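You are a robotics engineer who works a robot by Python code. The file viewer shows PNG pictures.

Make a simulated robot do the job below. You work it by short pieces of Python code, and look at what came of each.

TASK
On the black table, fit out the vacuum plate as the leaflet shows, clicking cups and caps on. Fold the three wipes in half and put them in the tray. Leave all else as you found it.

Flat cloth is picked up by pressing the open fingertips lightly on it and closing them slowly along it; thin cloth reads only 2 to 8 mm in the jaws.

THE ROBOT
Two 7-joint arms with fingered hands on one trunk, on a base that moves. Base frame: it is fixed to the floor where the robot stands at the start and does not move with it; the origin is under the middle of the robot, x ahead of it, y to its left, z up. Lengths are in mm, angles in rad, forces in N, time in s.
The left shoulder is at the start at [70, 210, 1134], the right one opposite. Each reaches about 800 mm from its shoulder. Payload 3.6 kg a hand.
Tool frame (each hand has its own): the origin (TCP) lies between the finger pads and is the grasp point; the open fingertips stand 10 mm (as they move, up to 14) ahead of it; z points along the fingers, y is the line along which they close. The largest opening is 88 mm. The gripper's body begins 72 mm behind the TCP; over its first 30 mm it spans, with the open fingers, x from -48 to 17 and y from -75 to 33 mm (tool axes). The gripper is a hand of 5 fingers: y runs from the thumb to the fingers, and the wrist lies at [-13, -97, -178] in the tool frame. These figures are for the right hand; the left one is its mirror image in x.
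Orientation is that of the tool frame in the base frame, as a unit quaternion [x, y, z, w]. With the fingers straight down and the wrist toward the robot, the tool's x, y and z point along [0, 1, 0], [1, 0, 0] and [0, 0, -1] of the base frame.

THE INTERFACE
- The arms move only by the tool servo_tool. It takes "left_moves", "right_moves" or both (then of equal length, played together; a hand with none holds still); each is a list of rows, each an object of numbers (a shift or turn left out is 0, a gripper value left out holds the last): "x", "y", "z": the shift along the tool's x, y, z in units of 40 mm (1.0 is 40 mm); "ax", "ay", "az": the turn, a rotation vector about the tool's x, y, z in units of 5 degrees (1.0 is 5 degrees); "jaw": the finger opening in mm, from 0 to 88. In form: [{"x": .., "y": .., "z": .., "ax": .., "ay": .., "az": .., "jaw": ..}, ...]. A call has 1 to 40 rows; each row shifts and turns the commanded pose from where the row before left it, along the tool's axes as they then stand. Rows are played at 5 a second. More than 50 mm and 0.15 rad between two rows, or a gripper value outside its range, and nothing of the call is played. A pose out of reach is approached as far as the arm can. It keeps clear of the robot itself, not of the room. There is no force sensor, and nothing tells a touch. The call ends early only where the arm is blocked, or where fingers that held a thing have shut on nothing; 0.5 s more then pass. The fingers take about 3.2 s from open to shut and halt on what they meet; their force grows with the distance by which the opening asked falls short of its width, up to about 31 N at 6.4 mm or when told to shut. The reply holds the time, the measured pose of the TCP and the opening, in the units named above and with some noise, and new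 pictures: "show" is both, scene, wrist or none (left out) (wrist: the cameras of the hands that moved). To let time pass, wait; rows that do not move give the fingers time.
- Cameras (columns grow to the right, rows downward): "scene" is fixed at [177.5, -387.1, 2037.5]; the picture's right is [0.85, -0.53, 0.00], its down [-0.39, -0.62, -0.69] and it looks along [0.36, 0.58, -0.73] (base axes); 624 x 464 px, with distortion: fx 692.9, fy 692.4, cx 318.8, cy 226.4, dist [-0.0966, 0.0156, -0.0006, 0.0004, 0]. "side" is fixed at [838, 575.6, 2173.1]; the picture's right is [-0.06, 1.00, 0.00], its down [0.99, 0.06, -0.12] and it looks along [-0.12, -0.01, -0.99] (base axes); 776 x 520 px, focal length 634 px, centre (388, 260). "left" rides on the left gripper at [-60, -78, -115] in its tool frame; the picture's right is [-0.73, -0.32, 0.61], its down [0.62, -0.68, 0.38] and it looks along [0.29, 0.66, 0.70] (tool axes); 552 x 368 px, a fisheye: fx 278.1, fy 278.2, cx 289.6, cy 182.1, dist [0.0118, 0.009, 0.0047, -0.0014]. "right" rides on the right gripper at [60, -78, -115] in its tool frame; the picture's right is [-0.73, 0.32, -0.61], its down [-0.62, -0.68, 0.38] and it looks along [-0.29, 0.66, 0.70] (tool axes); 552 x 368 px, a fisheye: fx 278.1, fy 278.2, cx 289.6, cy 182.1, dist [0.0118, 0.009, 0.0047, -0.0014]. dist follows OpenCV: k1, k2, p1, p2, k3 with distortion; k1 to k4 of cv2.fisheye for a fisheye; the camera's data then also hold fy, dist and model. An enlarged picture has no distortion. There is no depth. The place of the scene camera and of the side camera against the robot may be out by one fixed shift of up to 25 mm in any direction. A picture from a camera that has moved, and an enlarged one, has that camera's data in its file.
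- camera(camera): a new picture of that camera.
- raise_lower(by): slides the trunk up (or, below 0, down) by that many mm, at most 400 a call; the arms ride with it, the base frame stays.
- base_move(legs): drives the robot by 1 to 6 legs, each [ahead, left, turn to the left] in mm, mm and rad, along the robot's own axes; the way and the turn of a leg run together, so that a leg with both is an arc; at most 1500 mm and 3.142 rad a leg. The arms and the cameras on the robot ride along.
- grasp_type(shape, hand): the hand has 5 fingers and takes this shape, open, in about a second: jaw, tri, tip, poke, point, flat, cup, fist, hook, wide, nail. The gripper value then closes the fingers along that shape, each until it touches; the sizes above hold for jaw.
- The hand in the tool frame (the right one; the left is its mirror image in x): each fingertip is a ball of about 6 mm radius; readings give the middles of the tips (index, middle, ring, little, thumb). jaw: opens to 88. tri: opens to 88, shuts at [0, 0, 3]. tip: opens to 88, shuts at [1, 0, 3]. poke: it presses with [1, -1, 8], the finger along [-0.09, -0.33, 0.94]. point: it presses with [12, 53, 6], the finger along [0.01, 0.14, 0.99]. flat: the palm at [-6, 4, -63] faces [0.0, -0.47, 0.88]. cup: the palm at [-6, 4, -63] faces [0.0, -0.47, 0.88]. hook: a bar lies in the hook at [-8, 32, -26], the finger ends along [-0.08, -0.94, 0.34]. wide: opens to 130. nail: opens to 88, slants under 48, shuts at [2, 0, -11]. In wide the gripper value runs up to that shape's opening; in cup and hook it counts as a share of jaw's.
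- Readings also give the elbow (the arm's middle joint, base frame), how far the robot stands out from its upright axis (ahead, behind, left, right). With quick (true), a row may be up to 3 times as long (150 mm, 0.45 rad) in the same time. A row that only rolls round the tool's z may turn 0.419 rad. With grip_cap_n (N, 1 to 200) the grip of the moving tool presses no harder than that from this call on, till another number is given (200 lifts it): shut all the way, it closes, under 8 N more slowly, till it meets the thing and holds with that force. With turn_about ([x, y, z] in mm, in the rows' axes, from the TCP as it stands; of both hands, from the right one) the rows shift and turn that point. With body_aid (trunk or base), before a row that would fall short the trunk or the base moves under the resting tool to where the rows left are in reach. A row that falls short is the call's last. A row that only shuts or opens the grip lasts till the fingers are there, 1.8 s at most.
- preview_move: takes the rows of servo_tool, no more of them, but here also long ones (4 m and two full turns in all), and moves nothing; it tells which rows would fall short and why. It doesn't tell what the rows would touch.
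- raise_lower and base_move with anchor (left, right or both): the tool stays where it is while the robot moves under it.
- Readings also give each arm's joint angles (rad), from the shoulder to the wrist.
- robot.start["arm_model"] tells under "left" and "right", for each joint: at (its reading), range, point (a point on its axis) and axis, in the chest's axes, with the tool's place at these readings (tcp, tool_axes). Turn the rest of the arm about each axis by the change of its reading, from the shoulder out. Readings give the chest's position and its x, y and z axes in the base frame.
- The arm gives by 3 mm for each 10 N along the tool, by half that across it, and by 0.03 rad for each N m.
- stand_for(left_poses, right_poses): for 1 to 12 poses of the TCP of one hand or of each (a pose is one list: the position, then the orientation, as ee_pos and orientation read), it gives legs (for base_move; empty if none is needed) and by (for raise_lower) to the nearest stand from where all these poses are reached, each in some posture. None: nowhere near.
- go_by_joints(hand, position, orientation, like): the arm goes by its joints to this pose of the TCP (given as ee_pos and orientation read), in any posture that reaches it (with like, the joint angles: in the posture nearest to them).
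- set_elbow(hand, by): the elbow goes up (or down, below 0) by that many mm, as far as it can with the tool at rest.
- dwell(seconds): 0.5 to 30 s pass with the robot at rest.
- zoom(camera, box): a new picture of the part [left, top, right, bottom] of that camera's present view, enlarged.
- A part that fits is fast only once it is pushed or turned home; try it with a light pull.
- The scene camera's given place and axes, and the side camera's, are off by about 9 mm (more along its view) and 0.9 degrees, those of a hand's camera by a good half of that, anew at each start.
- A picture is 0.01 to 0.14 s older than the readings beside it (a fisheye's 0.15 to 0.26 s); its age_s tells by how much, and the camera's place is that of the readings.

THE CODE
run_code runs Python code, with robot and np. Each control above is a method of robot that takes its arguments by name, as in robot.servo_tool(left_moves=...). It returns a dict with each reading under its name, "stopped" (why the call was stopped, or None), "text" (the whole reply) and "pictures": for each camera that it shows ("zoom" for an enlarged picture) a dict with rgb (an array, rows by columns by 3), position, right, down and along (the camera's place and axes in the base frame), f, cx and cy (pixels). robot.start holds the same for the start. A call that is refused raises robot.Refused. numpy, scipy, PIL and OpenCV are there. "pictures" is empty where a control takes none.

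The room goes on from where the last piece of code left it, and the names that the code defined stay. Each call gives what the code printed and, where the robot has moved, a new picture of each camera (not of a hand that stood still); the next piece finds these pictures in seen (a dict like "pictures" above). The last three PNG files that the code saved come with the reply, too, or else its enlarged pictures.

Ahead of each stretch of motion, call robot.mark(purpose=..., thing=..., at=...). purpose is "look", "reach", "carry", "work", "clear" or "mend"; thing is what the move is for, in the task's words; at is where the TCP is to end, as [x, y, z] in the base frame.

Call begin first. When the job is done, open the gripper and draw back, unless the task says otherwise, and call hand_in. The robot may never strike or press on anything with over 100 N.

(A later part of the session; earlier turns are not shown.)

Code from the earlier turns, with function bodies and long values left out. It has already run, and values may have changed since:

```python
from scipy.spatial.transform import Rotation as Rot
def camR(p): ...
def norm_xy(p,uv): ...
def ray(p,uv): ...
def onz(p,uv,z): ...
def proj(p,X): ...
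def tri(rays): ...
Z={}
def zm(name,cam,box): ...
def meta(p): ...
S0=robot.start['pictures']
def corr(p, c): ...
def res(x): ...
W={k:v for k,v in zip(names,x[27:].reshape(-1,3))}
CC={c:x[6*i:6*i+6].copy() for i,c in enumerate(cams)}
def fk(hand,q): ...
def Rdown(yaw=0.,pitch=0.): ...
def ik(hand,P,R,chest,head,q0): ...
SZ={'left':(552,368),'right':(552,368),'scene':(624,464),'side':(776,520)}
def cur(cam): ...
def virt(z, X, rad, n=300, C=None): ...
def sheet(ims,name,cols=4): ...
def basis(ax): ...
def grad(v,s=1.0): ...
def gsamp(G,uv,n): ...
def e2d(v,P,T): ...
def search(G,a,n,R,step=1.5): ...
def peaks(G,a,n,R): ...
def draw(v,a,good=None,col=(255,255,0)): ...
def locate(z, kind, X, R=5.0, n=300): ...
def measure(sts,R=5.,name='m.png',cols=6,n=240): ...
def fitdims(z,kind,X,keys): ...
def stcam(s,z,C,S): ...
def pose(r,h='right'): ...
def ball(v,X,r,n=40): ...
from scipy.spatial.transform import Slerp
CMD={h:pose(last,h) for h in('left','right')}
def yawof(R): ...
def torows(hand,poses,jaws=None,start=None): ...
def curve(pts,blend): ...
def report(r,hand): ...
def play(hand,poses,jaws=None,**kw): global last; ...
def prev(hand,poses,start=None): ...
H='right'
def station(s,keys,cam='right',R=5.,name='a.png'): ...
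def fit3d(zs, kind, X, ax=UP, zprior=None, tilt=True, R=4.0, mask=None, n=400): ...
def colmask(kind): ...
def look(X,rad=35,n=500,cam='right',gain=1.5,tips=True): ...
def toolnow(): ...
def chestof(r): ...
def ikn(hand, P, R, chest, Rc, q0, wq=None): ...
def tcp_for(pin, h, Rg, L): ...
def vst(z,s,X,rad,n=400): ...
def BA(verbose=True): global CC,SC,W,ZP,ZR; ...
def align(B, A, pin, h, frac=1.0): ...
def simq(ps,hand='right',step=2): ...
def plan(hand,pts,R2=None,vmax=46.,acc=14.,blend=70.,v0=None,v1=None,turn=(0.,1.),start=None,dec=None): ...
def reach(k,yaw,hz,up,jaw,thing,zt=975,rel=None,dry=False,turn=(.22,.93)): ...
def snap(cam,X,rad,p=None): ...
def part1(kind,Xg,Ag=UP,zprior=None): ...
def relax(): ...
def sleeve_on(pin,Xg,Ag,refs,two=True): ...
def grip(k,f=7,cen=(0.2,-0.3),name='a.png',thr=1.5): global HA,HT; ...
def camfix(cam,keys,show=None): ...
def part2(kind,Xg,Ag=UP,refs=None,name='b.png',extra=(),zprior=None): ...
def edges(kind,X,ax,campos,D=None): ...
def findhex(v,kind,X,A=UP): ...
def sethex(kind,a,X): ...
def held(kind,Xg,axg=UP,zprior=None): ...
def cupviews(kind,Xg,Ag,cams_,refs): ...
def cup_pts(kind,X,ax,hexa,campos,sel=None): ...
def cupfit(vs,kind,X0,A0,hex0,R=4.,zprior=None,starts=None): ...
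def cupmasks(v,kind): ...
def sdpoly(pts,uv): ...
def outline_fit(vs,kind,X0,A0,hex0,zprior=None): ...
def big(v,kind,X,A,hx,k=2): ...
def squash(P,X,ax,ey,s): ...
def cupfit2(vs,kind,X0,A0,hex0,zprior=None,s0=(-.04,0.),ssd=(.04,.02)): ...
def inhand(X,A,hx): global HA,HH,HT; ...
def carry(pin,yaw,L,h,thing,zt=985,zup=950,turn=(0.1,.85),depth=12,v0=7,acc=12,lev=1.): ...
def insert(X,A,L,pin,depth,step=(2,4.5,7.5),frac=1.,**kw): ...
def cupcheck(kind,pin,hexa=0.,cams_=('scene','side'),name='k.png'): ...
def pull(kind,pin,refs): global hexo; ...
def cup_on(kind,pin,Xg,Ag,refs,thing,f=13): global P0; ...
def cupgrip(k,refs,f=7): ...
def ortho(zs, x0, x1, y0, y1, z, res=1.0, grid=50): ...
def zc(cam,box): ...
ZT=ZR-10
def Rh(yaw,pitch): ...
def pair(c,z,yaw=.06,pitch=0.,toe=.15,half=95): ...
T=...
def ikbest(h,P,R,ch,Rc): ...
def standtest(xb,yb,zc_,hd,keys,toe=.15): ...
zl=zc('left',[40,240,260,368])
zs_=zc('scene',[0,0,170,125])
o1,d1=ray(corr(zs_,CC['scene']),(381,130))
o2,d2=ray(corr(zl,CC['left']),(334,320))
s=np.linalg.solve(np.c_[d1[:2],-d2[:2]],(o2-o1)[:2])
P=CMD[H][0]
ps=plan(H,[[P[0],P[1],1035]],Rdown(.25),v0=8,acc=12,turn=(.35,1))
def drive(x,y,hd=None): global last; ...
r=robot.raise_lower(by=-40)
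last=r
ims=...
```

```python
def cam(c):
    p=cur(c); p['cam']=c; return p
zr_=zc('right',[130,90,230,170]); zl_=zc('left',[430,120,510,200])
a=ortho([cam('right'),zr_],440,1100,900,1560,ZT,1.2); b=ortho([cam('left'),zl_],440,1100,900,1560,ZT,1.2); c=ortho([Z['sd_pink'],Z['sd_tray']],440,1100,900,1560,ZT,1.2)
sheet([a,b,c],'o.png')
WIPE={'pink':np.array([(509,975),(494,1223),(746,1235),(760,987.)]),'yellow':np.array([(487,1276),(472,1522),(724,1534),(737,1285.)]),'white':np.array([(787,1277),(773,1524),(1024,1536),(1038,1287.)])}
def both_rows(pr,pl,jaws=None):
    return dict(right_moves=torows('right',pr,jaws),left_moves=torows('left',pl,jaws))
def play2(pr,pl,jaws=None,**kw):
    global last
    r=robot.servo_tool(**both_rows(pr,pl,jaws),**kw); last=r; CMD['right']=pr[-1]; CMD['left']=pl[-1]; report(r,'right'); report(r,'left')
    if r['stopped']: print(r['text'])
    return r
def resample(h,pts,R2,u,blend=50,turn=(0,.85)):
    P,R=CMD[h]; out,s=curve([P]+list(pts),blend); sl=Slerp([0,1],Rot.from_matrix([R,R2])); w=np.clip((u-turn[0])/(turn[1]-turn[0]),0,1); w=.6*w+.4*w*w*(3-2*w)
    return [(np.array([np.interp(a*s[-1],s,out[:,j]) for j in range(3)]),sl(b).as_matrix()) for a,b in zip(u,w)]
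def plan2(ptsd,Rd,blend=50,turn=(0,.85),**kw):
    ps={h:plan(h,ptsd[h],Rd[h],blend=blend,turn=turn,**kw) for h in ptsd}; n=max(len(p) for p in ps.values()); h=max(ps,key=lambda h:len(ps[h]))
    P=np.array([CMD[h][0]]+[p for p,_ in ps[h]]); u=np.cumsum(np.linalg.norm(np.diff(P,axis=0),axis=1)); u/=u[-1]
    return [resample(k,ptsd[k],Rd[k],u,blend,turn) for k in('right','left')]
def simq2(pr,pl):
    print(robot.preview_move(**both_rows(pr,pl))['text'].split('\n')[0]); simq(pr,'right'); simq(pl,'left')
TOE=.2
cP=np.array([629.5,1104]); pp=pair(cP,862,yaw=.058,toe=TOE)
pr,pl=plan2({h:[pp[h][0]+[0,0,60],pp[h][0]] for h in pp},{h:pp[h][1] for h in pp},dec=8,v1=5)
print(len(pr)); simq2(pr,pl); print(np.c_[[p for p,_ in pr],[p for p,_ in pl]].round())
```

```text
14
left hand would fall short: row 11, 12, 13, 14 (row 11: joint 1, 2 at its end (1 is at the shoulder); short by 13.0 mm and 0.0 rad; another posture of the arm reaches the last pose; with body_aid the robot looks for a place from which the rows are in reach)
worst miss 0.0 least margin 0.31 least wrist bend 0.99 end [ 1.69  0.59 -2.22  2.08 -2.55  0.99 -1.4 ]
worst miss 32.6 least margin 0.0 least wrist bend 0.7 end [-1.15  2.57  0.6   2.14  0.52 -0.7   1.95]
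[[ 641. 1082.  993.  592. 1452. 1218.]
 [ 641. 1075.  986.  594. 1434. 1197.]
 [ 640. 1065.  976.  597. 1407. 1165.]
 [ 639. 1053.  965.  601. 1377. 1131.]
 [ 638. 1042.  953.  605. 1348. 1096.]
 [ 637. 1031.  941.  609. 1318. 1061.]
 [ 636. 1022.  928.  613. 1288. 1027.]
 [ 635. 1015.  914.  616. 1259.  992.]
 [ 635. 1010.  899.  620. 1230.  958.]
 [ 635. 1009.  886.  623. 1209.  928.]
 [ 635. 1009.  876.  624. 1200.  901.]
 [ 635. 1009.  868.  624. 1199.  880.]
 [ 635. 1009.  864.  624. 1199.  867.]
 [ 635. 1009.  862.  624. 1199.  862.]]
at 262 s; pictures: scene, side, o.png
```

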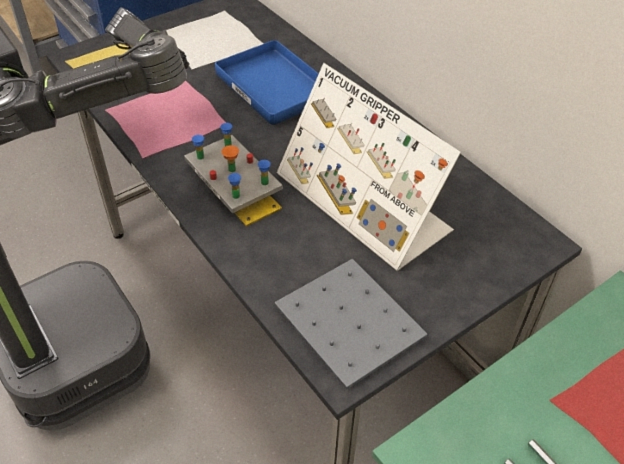

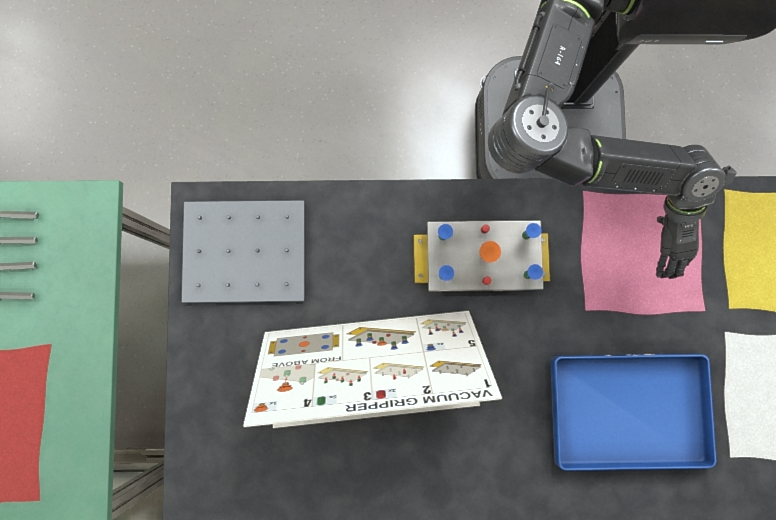

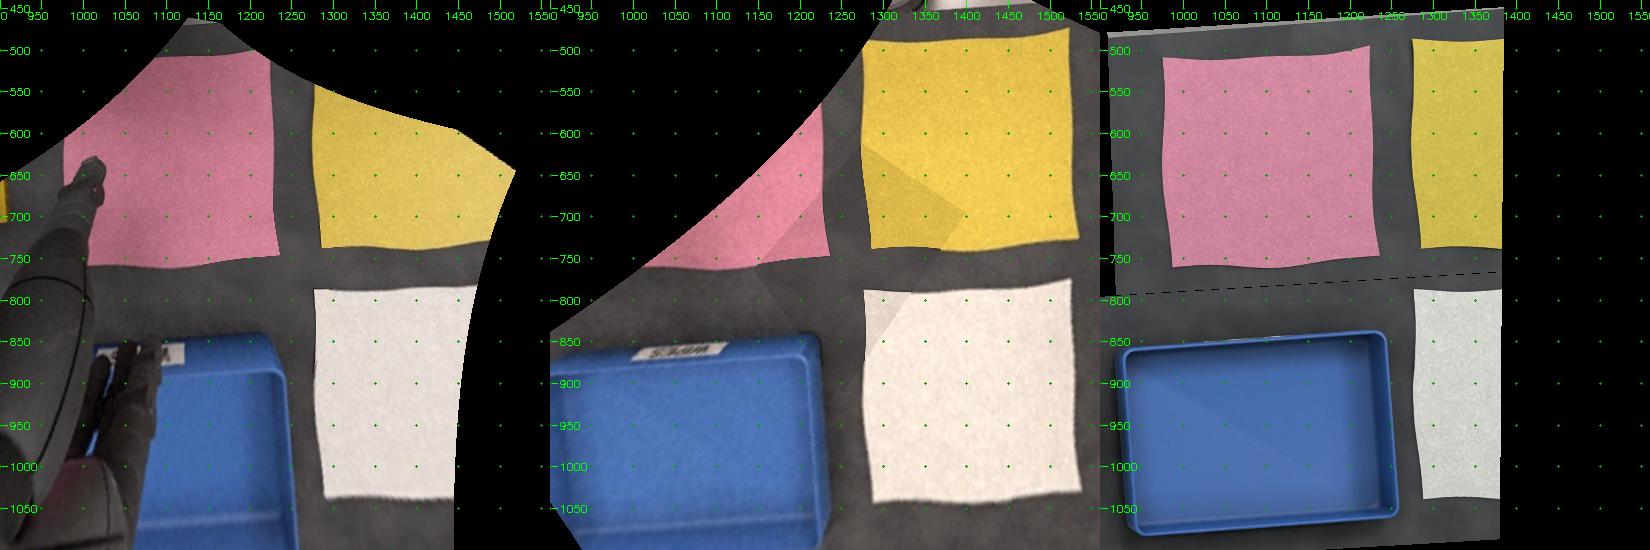

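```python
ch,Rc=chestof(last); tgtL=pp['left'][0]+[0,12,75]
q1,e,m=ikn('left',tgtL,pp['left'][1],ch,Rc,np.array([1.3,.8,-1.65,2.15,.6,-1.15,1.25])); print(q1,e,m)
q0=np.array(last['left_joint angles'])
for u in np.linspace(0,1,9):
    p,R,pts=fk('left',q0+(q1-q0)*u); print(round(u,2),(Rc@p+ch).round(),'elbow',(Rc@pts[3]+ch).round(),'z axis',(Rc@R)[:,2])
```

```text
[ 1.73  0.8  -2.    2.19  0.8  -1.08  1.45] 0.0017807946298317087 0.32599453401832745
0.0 [ 587. 1460. 1231.] elbow [ 225. 1557. 1321.] z axis [ 0. -0. -1.]
0.12 [ 579. 1505. 1176.] elbow [ 206. 1575. 1275.] z axis [ 0.01 -0.11 -0.99]
0.25 [ 582. 1511. 1113.] elbow [ 206. 1587. 1226.] z axis [ 0.01 -0.21 -0.98]
0.38 [ 597. 1480. 1055.] elbow [ 227. 1589. 1182.] z axis [-0.01 -0.3  -0.95]
0.5 [ 617. 1422. 1012.] elbow [ 263. 1584. 1151.] z axis [-0.04 -0.34 -0.94]
0.62 [ 632. 1351.  983.] elbow [ 309. 1571. 1137.] z axis [-0.07 -0.34 -0.94]
0.75 [ 636. 1282.  965.] elbow [ 357. 1551. 1143.] z axis [-0.08 -0.27 -0.96]
0.88 [ 631. 1232.  950.] elbow [ 400. 1526. 1168.] z axis [-0.06 -0.16 -0.99]
1.0 [ 624. 1211.  937.] elbow [ 433. 1497. 1208.] z axis [-0.  0. -1.]
at 262 s; pictures: none, as the robot has not moved
```

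```python
OPEN=56.
robot.mark(purpose='reach',thing='pink wipe',at=list(pp['right'][0]-[0,0,11]))
ps=plan('right',[pp['right'][0]+[0,4,65]],pp['right'][1],dec=10)
r=play('right',ps,OPEN,grip_cap_n=15)
r=robot.go_by_joints(hand='left',position=list(pp['left'][0]+[0,4,65]),orientation=list(Rot.from_matrix(pp['left'][1]).as_quat()),like=[1.4,.8,-1.75,2.15,.65,-1.13,1.3]); last=r
CMD['left']=(pp['left'][0]+[0,4,65],pp['left'][1]); report(r,'left'); print(r['left_joint angles'],r['left_elbow'])
assert np.linalg.norm(pose(r,'left')[0]-CMD['left'][0])<3
CMD['right']=(CMD['right'][0]+(pose(r)[0]-CMD['right'][0])*.7,CMD['right'][1])
pp=pair(cP,850.5,yaw=.058,toe=TOE)
pr,pl=plan2({h:[pp[h][0]+[0,0,30],pp[h][0]] for h in pp},{h:pp[h][1] for h in pp},blend=15,acc=8,dec=3.5,v1=2)
print(len(pr)); simq2(pr,pl)
r=play2(pr,pl,[OPEN]*len(pr),grip_cap_n=15); print(r['right_fingertips'],r['left_fingertips'])
def tips(h,rad=60,n=480,c=None):
    P,R=pose(last,h); z=snap(c or h,P,rad*1.2); return virt(z,P,rad,n)['rgb']
sheet([tips('right'),tips('left'),tips('right',c='left'),tips('left',c='right')],'t.png')
```

```text
t=263.9 right at [ 635.1 1013.1  926.6] off [ 0.09 -0.06 -0.4 ] turn off deg [0.16 0.02 0.01] grip 56.5 stopped None
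t=267.6 left at [ 624.7 1202.8  926.7] off [ 0.71 -0.04 -0.3 ] turn off deg [0.09 0.08 0.11] grip 87.8 stopped None
[1.487, 0.815, -1.752, 2.183, 0.742, -1.21, 1.358] [430.0, 1499.0, 1159.0]
8
every row is in reach
worst miss 0.0 least margin 0.28 least wrist bend 1.0 end [ 1.64  0.59 -2.2   2.06 -2.58  1.   -1.4 ]
worst miss 0.0 least margin 0.34 least wrist bend 1.03 end [ 1.51  0.71 -2.05  2.07  0.54 -1.03  1.58]
t=269.8 right at [ 634.5 1009.4  850.7] off [-0.51  0.24  0.2 ] turn off deg [0.16 0.02 0.01] grip 53.7 stopped None
t=269.8 left at [ 624.2 1199.1  851.2] off [0.21 0.26 0.7 ] turn off deg [ 0.16 -0.01  0.11] grip 57.4 stopped None
[[5.1, 31.2, 3.9], [-9.1, 34.4, 3.3], [-23.2, 31.5, -0.7], [-35.2, 31.7, -9.3], [0.1, -31.3, 2.6]] [[-4.8, 34.2, 4.6], [9.2, 34.0, 2.3], [23.1, 35.6, 0.0], [36.3, 35.8, -10.5], [-0.6, -33.8, 3.0]]
Traceback (most recent call last):
  File "code90", line 16, in <module>
    sheet([tips('right'),tips('left'),tips('right',c='left'),tips('left',c='right')],'t.png')
                                      ~~~~^^^^^^^^^^^^^^^^^^
  File "code90", line 15, in tips
    P,R=pose(last,h); z=snap(c or h,P,rad*1.2); return virt(z,P,rad,n)['rgb']
                                                       ~~~~^^^^^^^^^^^
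  File "code10", line 18, in virt
    pc=corr(z,CC[z['cam']] if C is None else C); X=np.array(X,float); d=X-pc['position']; D=np.linalg.norm(d); d/=D
                 ~^^^^^^^
TypeError: 'NoneType' object is not subscriptable
at 270 s; pictures: scene, right, left, side, 1453_zoom.png, 1455_zoom.png
```

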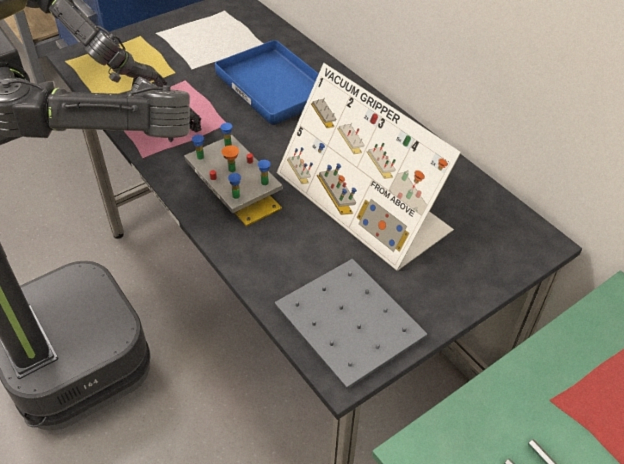

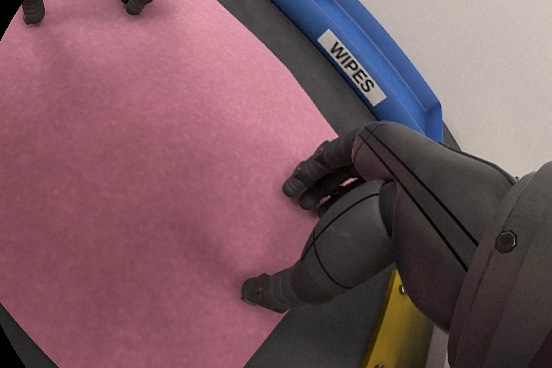

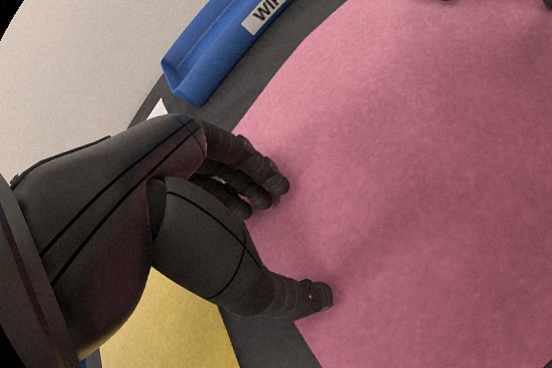

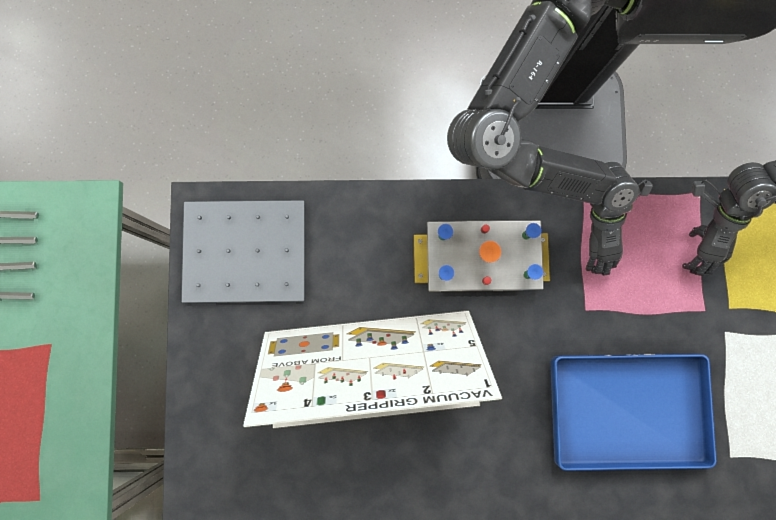

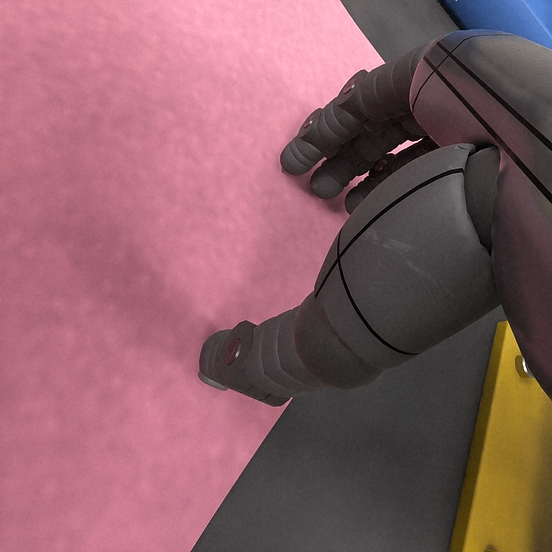

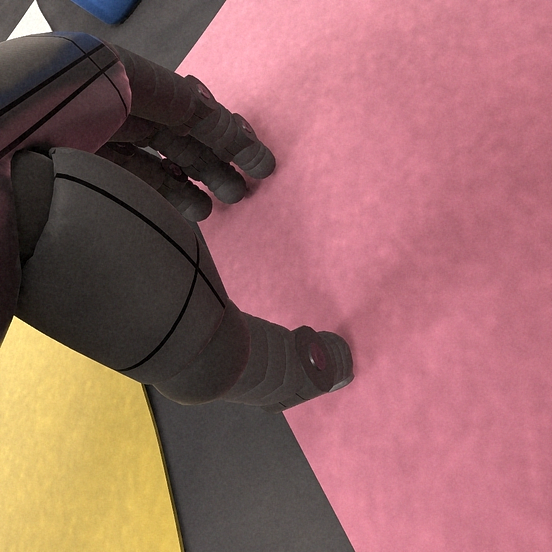

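```python
robot.mark(purpose='work',thing='pink wipe',at=list(pp['right'][0]-[0,0,2]))
dn=lambda h,d:(CMD[h][0]-[0,0,d],CMD[h][1])
r=play2([dn('right',1.2),dn('right',2.2)],[dn('left',1.2),dn('left',2.)])
offs={h:pose(last,h)[0][2]-CMD[h][0][2] for h in CMD}; print(offs)
if min(offs.values())>1.2:
    js=[52,48,44,40,36,32,28,24,20,16,12,6,0]
    r=play2([CMD['right']]*len(js),[CMD['left']]*len(js),[float(j) for j in js]); print(r['right_fingertips'],r['left_fingertips'])
sheet([tips('right'),tips('left')],'t.png')
```

```text
t=271.1 right at [ 635.4 1009.5  850.2] off [0.39 0.34 1.9 ] turn off deg [ 0.09 -0.07  0.01] grip 61.6 stopped stopped in row 2 (right hand): the held thing left the tool; the commanded pose is now the measured one
t=271.1 left at [ 624.  1198.7  851. ] off [ 0.01 -0.14  2.5 ] turn off deg [ 0.16 -0.01  0.11] grip 54.8 stopped stopped in row 2 (right hand): the held thing left the tool; the commanded pose is now the measured one
clock: 271.1
left_ee_pos: [624.0, 1198.7, 851.0]
left_orientation: [0.755, 0.656, 0.001, -0.001]
left_grip_width: 54.8
left_shape: jaw
left_fingertips: [[-4.8, 34.2, 4.6], [9.2, 34.0, 2.3], [23.1, 35.6, 0.0], [36.3, 35.8, -10.5], [-0.4, -34.7, 2.4]]
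left_joint angles: [1.33, 0.759, -1.826, 2.077, 0.532, -1.126, 1.431]
left_elbow: [434.0, 1487.0, 1119.0]
right_ee_pos: [635.4, 1009.5, 850.2]
right_orientation: [0.61, 0.792, 0.001, 0.0]
right_grip_width: 61.6
right_shape: jaw
right_fingertips: [[5.7, 34.7, 2.6], [-9.4, 37.1, 3.2], [-22.7, 34.1, 0.3], [-35.0, 32.8, -9.1], [0.6, -43.2, 1.6]]
right_joint angles: [1.529, 0.654, -2.065, 2.065, -2.594, 1.061, -1.508]
right_elbow: [509.0, 712.0, 1159.0]
left joints allow a turn about the tool's z of: [0.873, -2.094]
right joints allow a turn about the tool's z of: [2.443, -0.873]
trunk travel left (down, up): [-720.0, 220.0]
robot x, y, heading: [158.7, 1068.0, 0.06]
stands out: [540.0, 270.0, 470.0, 450.0]
chest position: [160.0, 1067.6, 1183.4]
chest axes: [[0.998, 0.0634, -0.0025], [-0.0634, 0.998, -0.0003], [0.0024, 0.0004, 1.0]]
stopped in row 2 (right hand): the held thing left the tool; the commanded pose is now the measured one
{'left': np.float64(2.5), 'right': np.float64(1.900000000000091)}
t=272.6 right at [ 636.  1009.1  850.9] off [ 0.99 -0.06  2.6 ] turn off deg [0.16 0.02 0.01] grip 43.8 stopped stopped in row 2 (right hand): the held thing left the tool; the commanded pose is now the measured one
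t=272.6 left at [ 623.3 1198.9  850.9] off [-0.69  0.06  2.4 ] turn off deg [0.09 0.08 0.11] grip 40.7 stopped stopped in row 2 (right hand): the held thing left the tool; the commanded pose is now the measured one
clock: 272.6
left_ee_pos: [623.3, 1198.9, 850.9]
left_orientation: [0.755, 0.656, 0.0, -0.001]
left_grip_width: 40.7
left_shape: jaw
left_fingertips: [[-4.8, 27.8, 3.3], [9.3, 26.1, 3.0], [23.0, 28.1, 0.0], [35.7, 30.8, -9.7], [0.5, -24.6, 1.4]]
left_joint angles: [1.328, 0.763, -1.826, 2.079, 0.531, -1.126, 1.431]
left_elbow: [434.0, 1487.0, 1119.0]
right_ee_pos: [636.0, 1009.1, 850.9]
right_orientation: [0.61, 0.792, 0.001, -0.001]
right_grip_width: 43.8
right_shape: jaw
right_fingertips: [[4.4, 30.2, 2.6], [-9.1, 29.0, 2.4], [-23.0, 30.1, -0.7], [-35.9, 29.9, -9.0], [-0.3, -28.6, 2.9]]
right_joint angles: [1.531, 0.656, -2.063, 2.065, -2.592, 1.061, -1.51]
right_elbow: [508.0, 712.0, 1160.0]
left joints allow a turn about the tool's z of: [0.873, -2.094]
right joints allow a turn about the tool's z of: [2.443, -0.873]
trunk travel left (down, up): [-719.0, 221.0]
robot x, y, heading: [158.7, 1068.0, 0.06]
stands out: [530.0, 270.0, 470.0, 450.0]
chest position: [160.1, 1067.5, 1183.6]
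chest axes: [[0.998, 0.0634, -0.0025], [-0.0634, 0.998, -0.0002], [0.0025, 0.0003, 1.0]]
stopped in row 2 (right hand): the held thing left the tool; the commanded pose is now the measured one
[[4.4, 30.2, 2.6], [-9.1, 29.0, 2.4], [-23.0, 30.1, -0.7], [-35.9, 29.9, -9.0], [-0.3, -28.6, 2.9]] [[-4.8, 27.8, 3.3], [9.3, 26.1, 3.0], [23.0, 28.1, 0.0], [35.7, 30.8, -9.7], [0.5, -24.6, 1.4]]
at 273 s; pictures: scene, right, left, side, t.png
```

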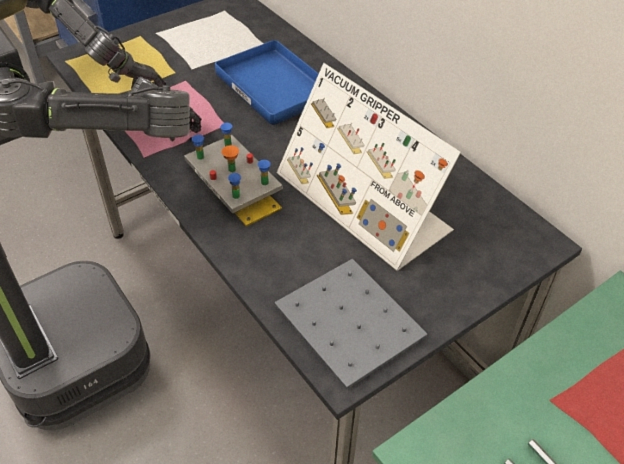

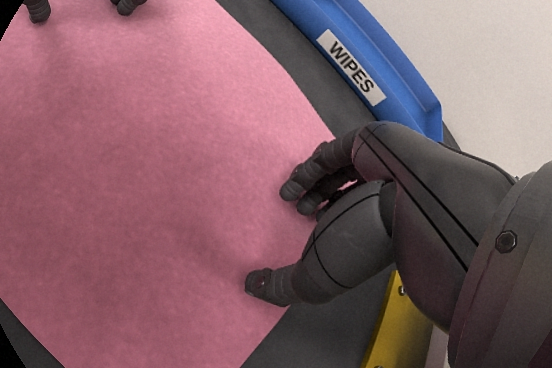

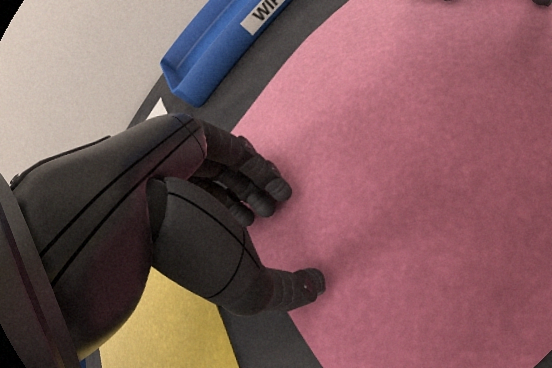

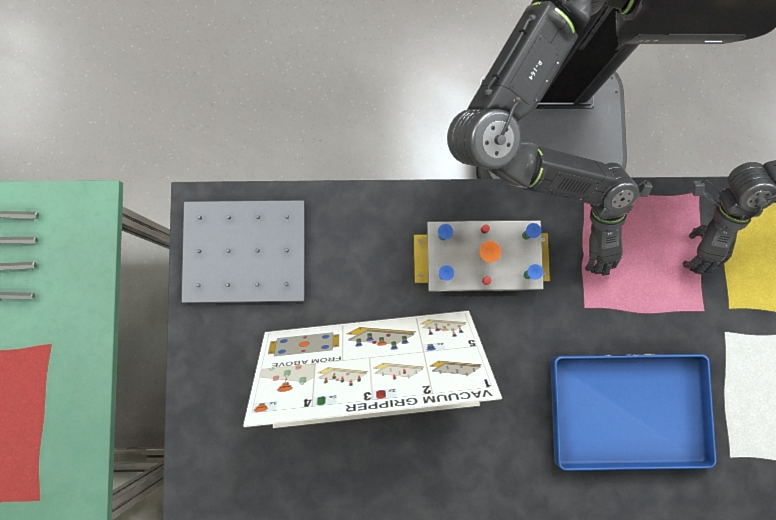

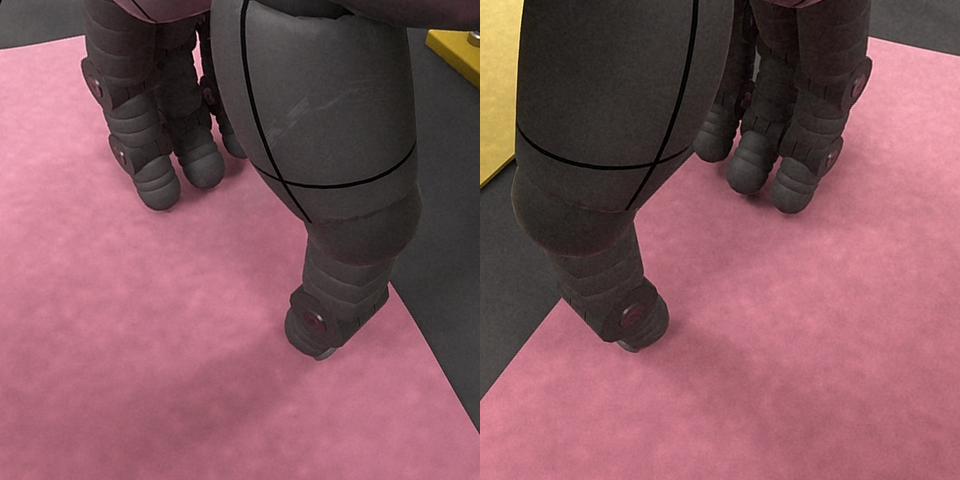

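```python
def sync():
    for h in CMD: CMD[h]=pose(last,h)
def play2(pr,pl,jaws=None,**kw):
    global last
    r=robot.servo_tool(**both_rows(pr,pl,jaws),**kw); last=r; CMD['right']=pr[-1]; CMD['left']=pl[-1]; report(r,'right'); report(r,'left')
    if r['stopped']: sync()
    return r
sync()
tg={h:(np.r_[CMD[h][0][:2],848.0],pp[h][1]) for h in CMD}
js=[None,None,38.,34.,30.,26.,22.,18.,14.,8.,0.]
r=play2([tg['right']]*len(js),[tg['left']]*len(js),js); print(r['right_fingertips'],r['left_fingertips'])
sheet([tips('right'),tips('left')],'t.png')
```

```text
t=279.3 right at [ 636.1 1009.2  850.7] off [0.1 0.1 2.7] turn off deg [ 0.27 -0.21 -0.08] grip 8.1 stopped None
t=279.3 left at [ 623.1 1198.2  849.9] off [-0.2 -0.7  1.9] turn off deg [0.09 0.08 0.02] grip 0.0 stopped None
[[6.7, 11.9, 3.5], [-10.5, 10.1, 2.1], [-22.9, 6.6, -0.2], [-35.7, 9.2, -9.4], [1.7, -0.8, -0.2]] [[-8.4, -0.4, 3.4], [8.6, 1.2, 2.2], [22.6, -2.2, 0.6], [35.4, 0.2, -9.6], [0.0, 2.0, 1.7]]
at 279 s; pictures: scene, right, left, side, t.png
```

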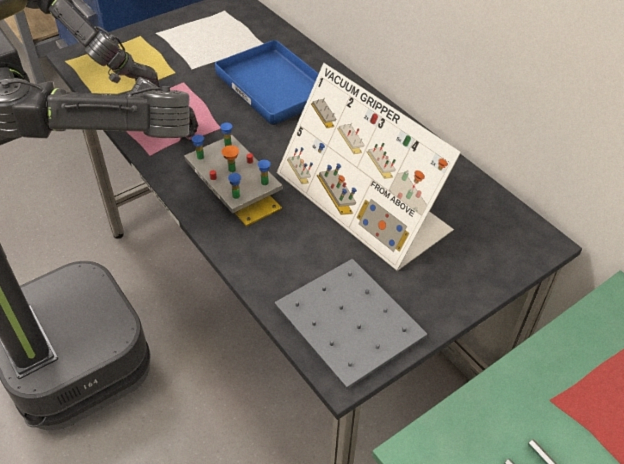

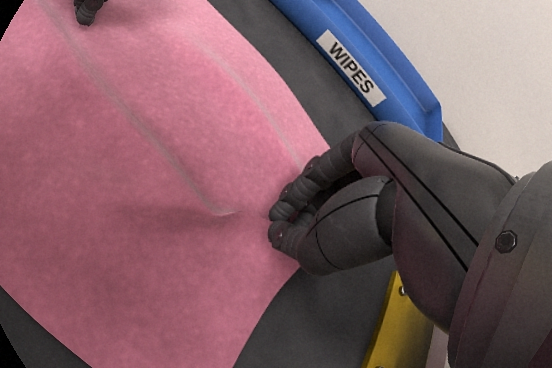

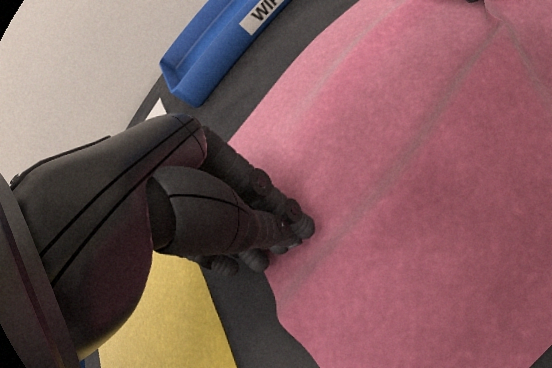

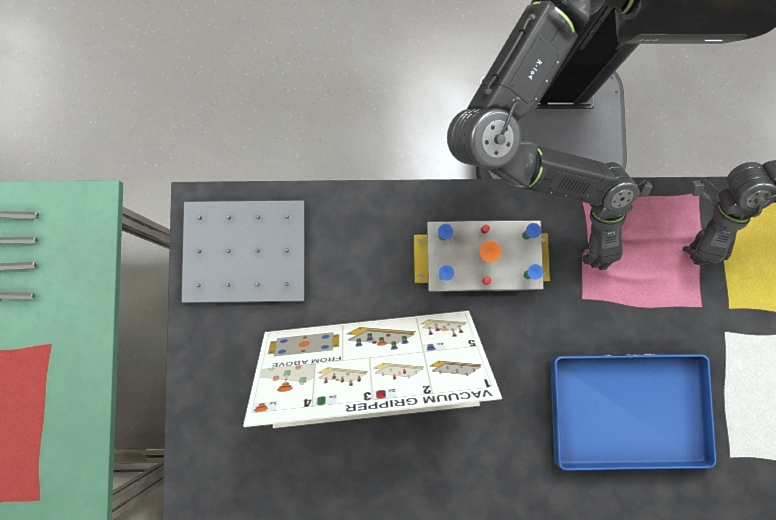

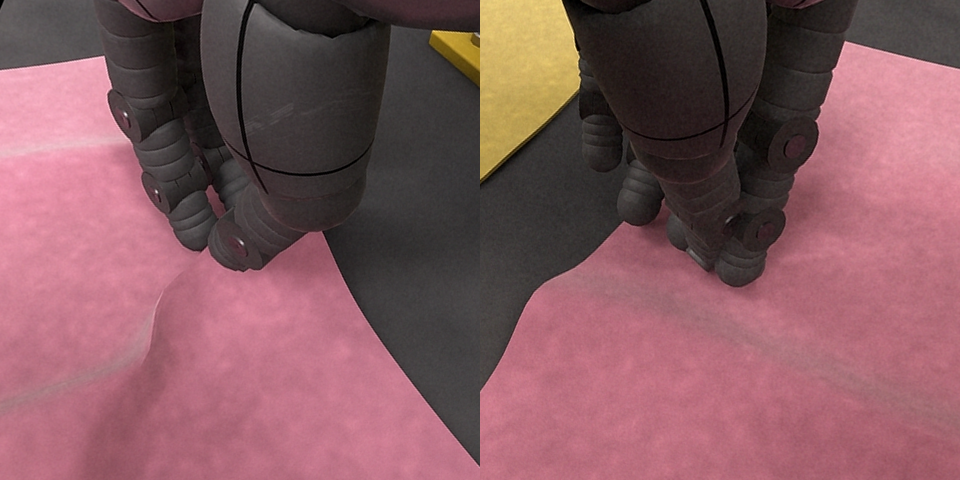

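```python
zs1=zc('side',[570,180,730,325]); a=ortho([zs1],470,790,940,1280,ZT,.55)
P,R=pose(last,'right'); z1=snap('left',P+[0,15,0],45); z2=snap('right',pose(last,'left')[0]-[0,15,0],45)
ims=[a]+[virt(z,X,55,580)['rgb'] for z,X in((z1,P+[0,15,0]),(z2,pose(last,'left')[0]-[0,15,0])) if z is not None]
sheet(ims,'o.png')
```

```text
at 279 s; pictures: o.png
```

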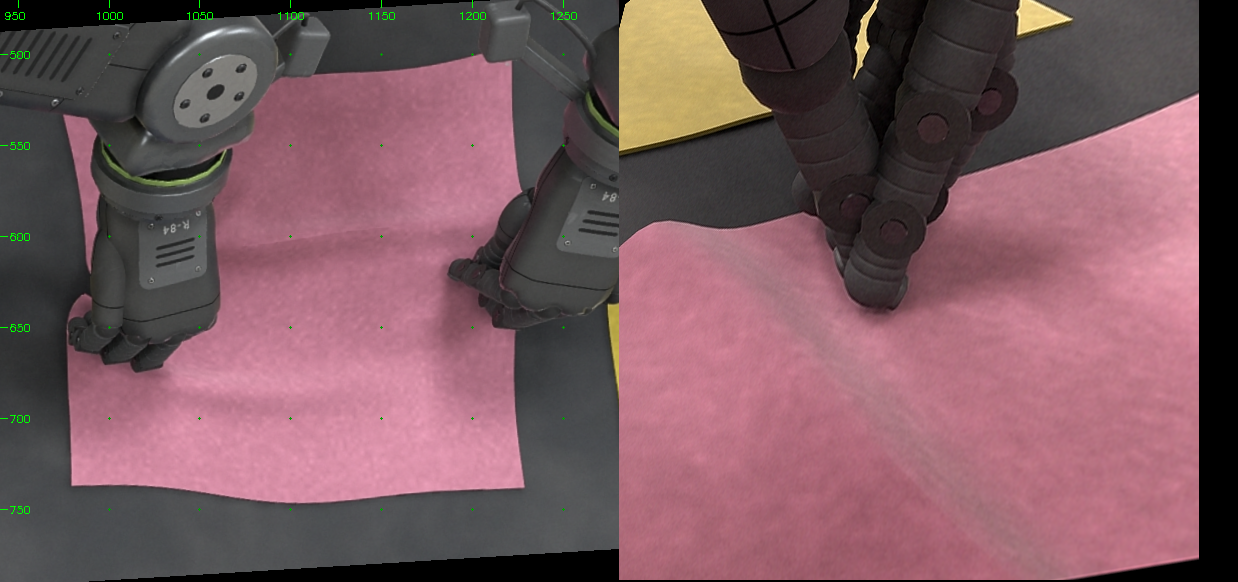

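```python
robot.mark(purpose='mend',thing='pink wipe',at=list(pp['right'][0]+[0,0,6]))
pq=pair(cP,857,yaw=.058,toe=TOE,pitch=.025,half=90)
pr=[(np.r_[CMD['right'][0][:2],853],CMD['right'][1])]+[pq['right']]*2; pl=[(np.r_[CMD['left'][0][:2],853],CMD['left'][1])]+[pq['left']]*2
r=play2(pr,pl,[40.,None,84.]); print(r['right_fingertips'],r['left_fingertips'])
zs1=zc('side',[570,180,730,325]); zs2=zc('scene',[100,72,235,165]); sheet([ortho([zs1],470,790,940,1280,ZT,.6),ortho([zs2],470,790,940,1280,ZT,.6),ortho([cam('right'),cam('left')],470,790,940,1280,ZT,.6)],'o.png')
```

```text
t=282.2 right at [ 635.  1014.8  856.3] off [ 0.28  0.65 -0.7 ] turn off deg [-0.02 -0.04 -0.08] grip 80.5 stopped None
t=282.2 left at [ 624.3 1193.5  857.3] off [ 0.02 -0.35  0.3 ] turn off deg [-0.14  0.06  0.11] grip 81.8 stopped None
[[4.6, 47.7, 2.5], [-9.0, 48.8, 3.9], [-23.1, 47.8, -0.5], [-37.4, 46.7, -14.6], [-0.7, -47.8, 2.0]] [[-4.7, 47.9, 3.4], [9.6, 47.4, 4.6], [22.4, 48.8, 0.5], [35.8, 43.8, -13.9], [0.2, -49.3, 2.3]]
at 282 s; pictures: scene, right, left, side, o.png
```

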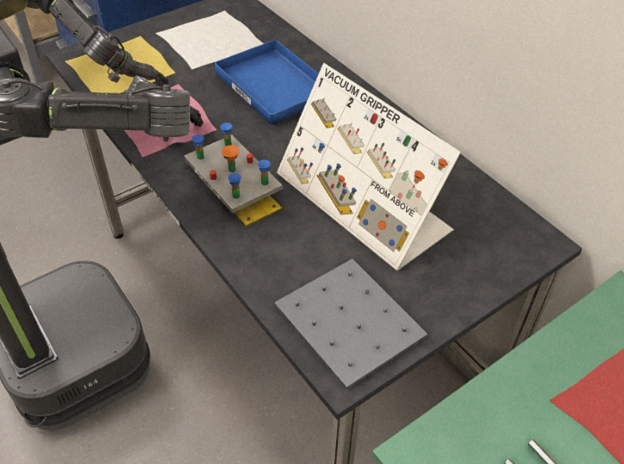

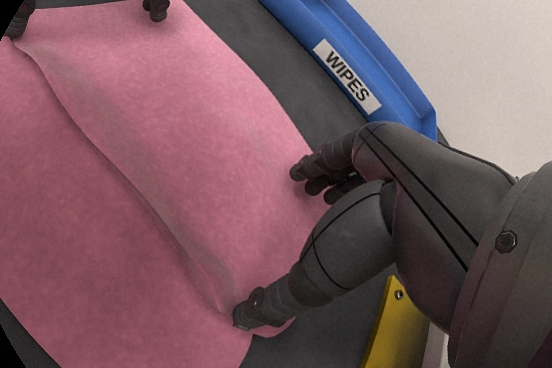

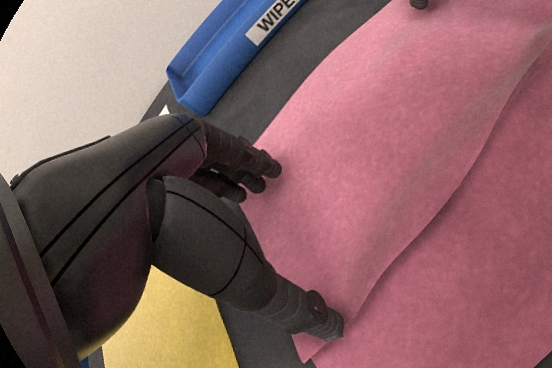

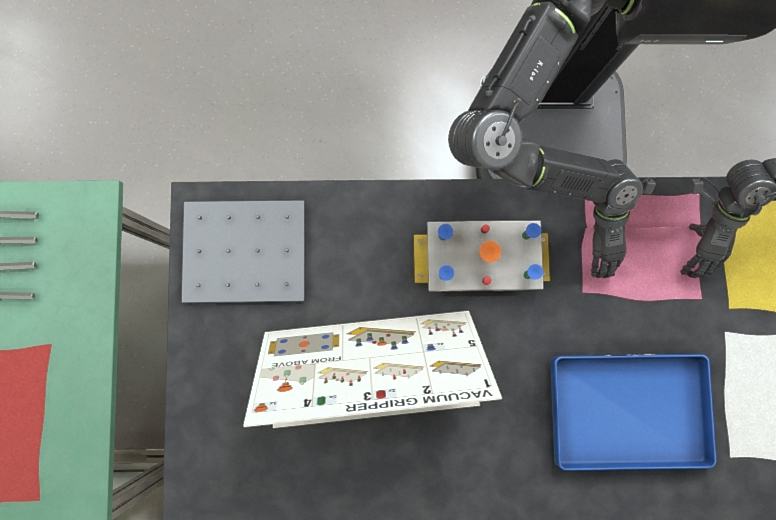

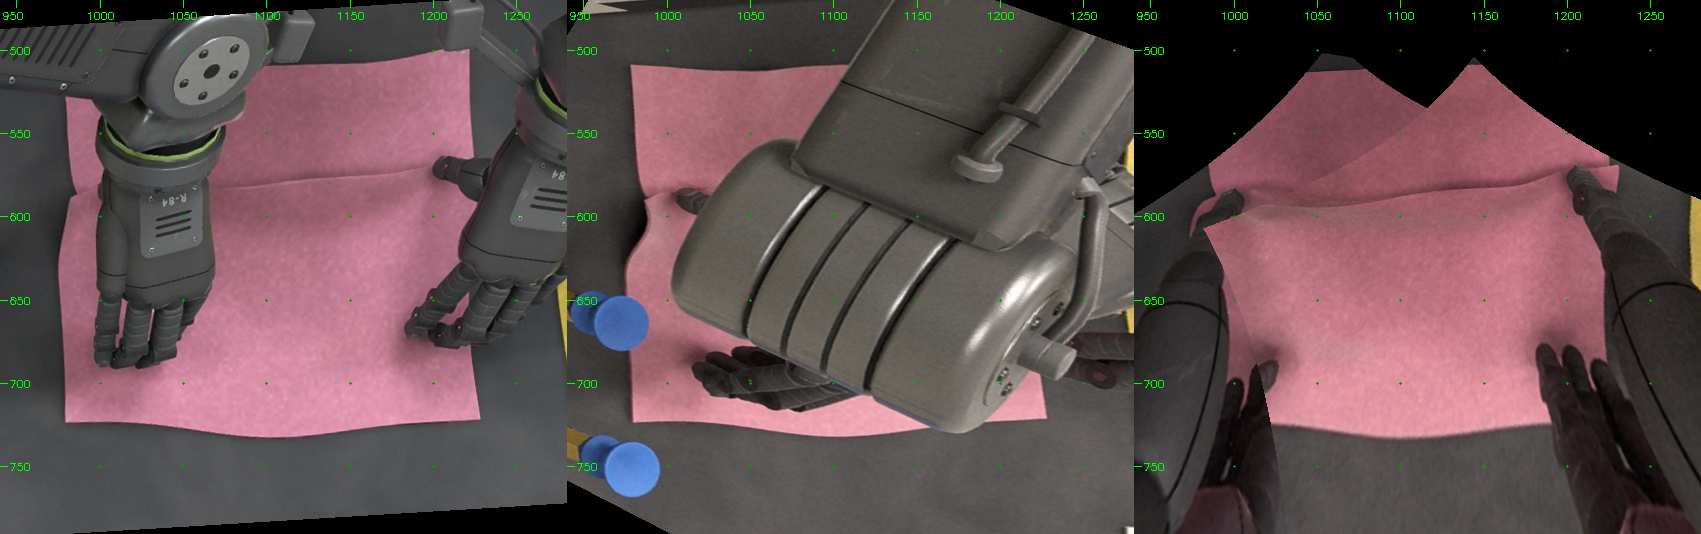

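```python
def at_finger(h,xy,zf,pitch,yaw,yf=48.):
    # tool pose whose fingertip line (index and middle) stands at xy with its centre at height zf
    R=Rh(yaw,pitch); return np.r_[xy,zf]-R@np.array([0,yf,3.3]),R
YAW={'right':.058+TOE,'left':.058-TOE}; ZF=847.5
F0={h:(CMD[h][0]+CMD[h][1]@np.array([0,48,3.3]))[:2] for h in CMD}; e=np.array([np.cos(.058),np.sin(.058)]); pull_={'right':42.,'left':31.}; ps={}
for h in CMD:
    ps[h]=[at_finger(h,F0[h],ZF+5,-.06,YAW[h]),at_finger(h,F0[h],ZF+2.5,-.15,YAW[h]),at_finger(h,F0[h],ZF-.5,-.15,YAW[h]),at_finger(h,F0[h],ZF-1.6,-.15,YAW[h])]
    ps[h]+=[at_finger(h,F0[h]+e*pull_[h]*u,ZF-1.6,-.15,YAW[h]) for u in(.08,.25,.45,.65,.85,1)]
simq2(ps['right'],ps['left'])
r=play2(ps['right'],ps['left'])
def top(x0=470,x1=790,y0=940,y1=1280,res=.6,name='o.png',z=ZT):
    zs=[]
    for c in('side','scene'):
        uv=proj(corr(S0[c],CC[c]),[[x,y,z] for x in(x0,x1) for y in(y0,y1)]); lo=np.maximum(uv.min(0),0); hi=np.minimum(uv.max(0),SZ[c]); zs.append(zc(c,[*lo,*hi]))
    sheet([ortho([zs[0]],x0,x1,y0,y1,z,res),ortho([zs[1]],x0,x1,y0,y1,z,res),ortho([cam('right'),cam('left')],x0,x1,y0,y1,z,res)],name)
top()
```

```text
every row is in reach
worst miss 0.0 least margin 0.37 least wrist bend 0.96 end [ 1.57  0.56 -2.02  1.8  -2.21  0.96 -1.8 ]
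worst miss 0.0 least margin 0.34 least wrist bend 1.01 end [ 1.5   0.64 -1.92  1.86  0.88 -1.01  1.29]
t=284.7 right at [ 677.  1017.4  857.1] off [-0.71  0.53  0.76] turn off deg [-0.05 -0.51 -0.03] grip 79.9 stopped None
t=284.7 left at [ 655.2 1194.9  857.5] off [-1.12 -0.59  1.16] turn off deg [-0.14 -0.29  0.09] grip 81.4 stopped None
at 285 s; pictures: scene, right, left, side, o.png
```

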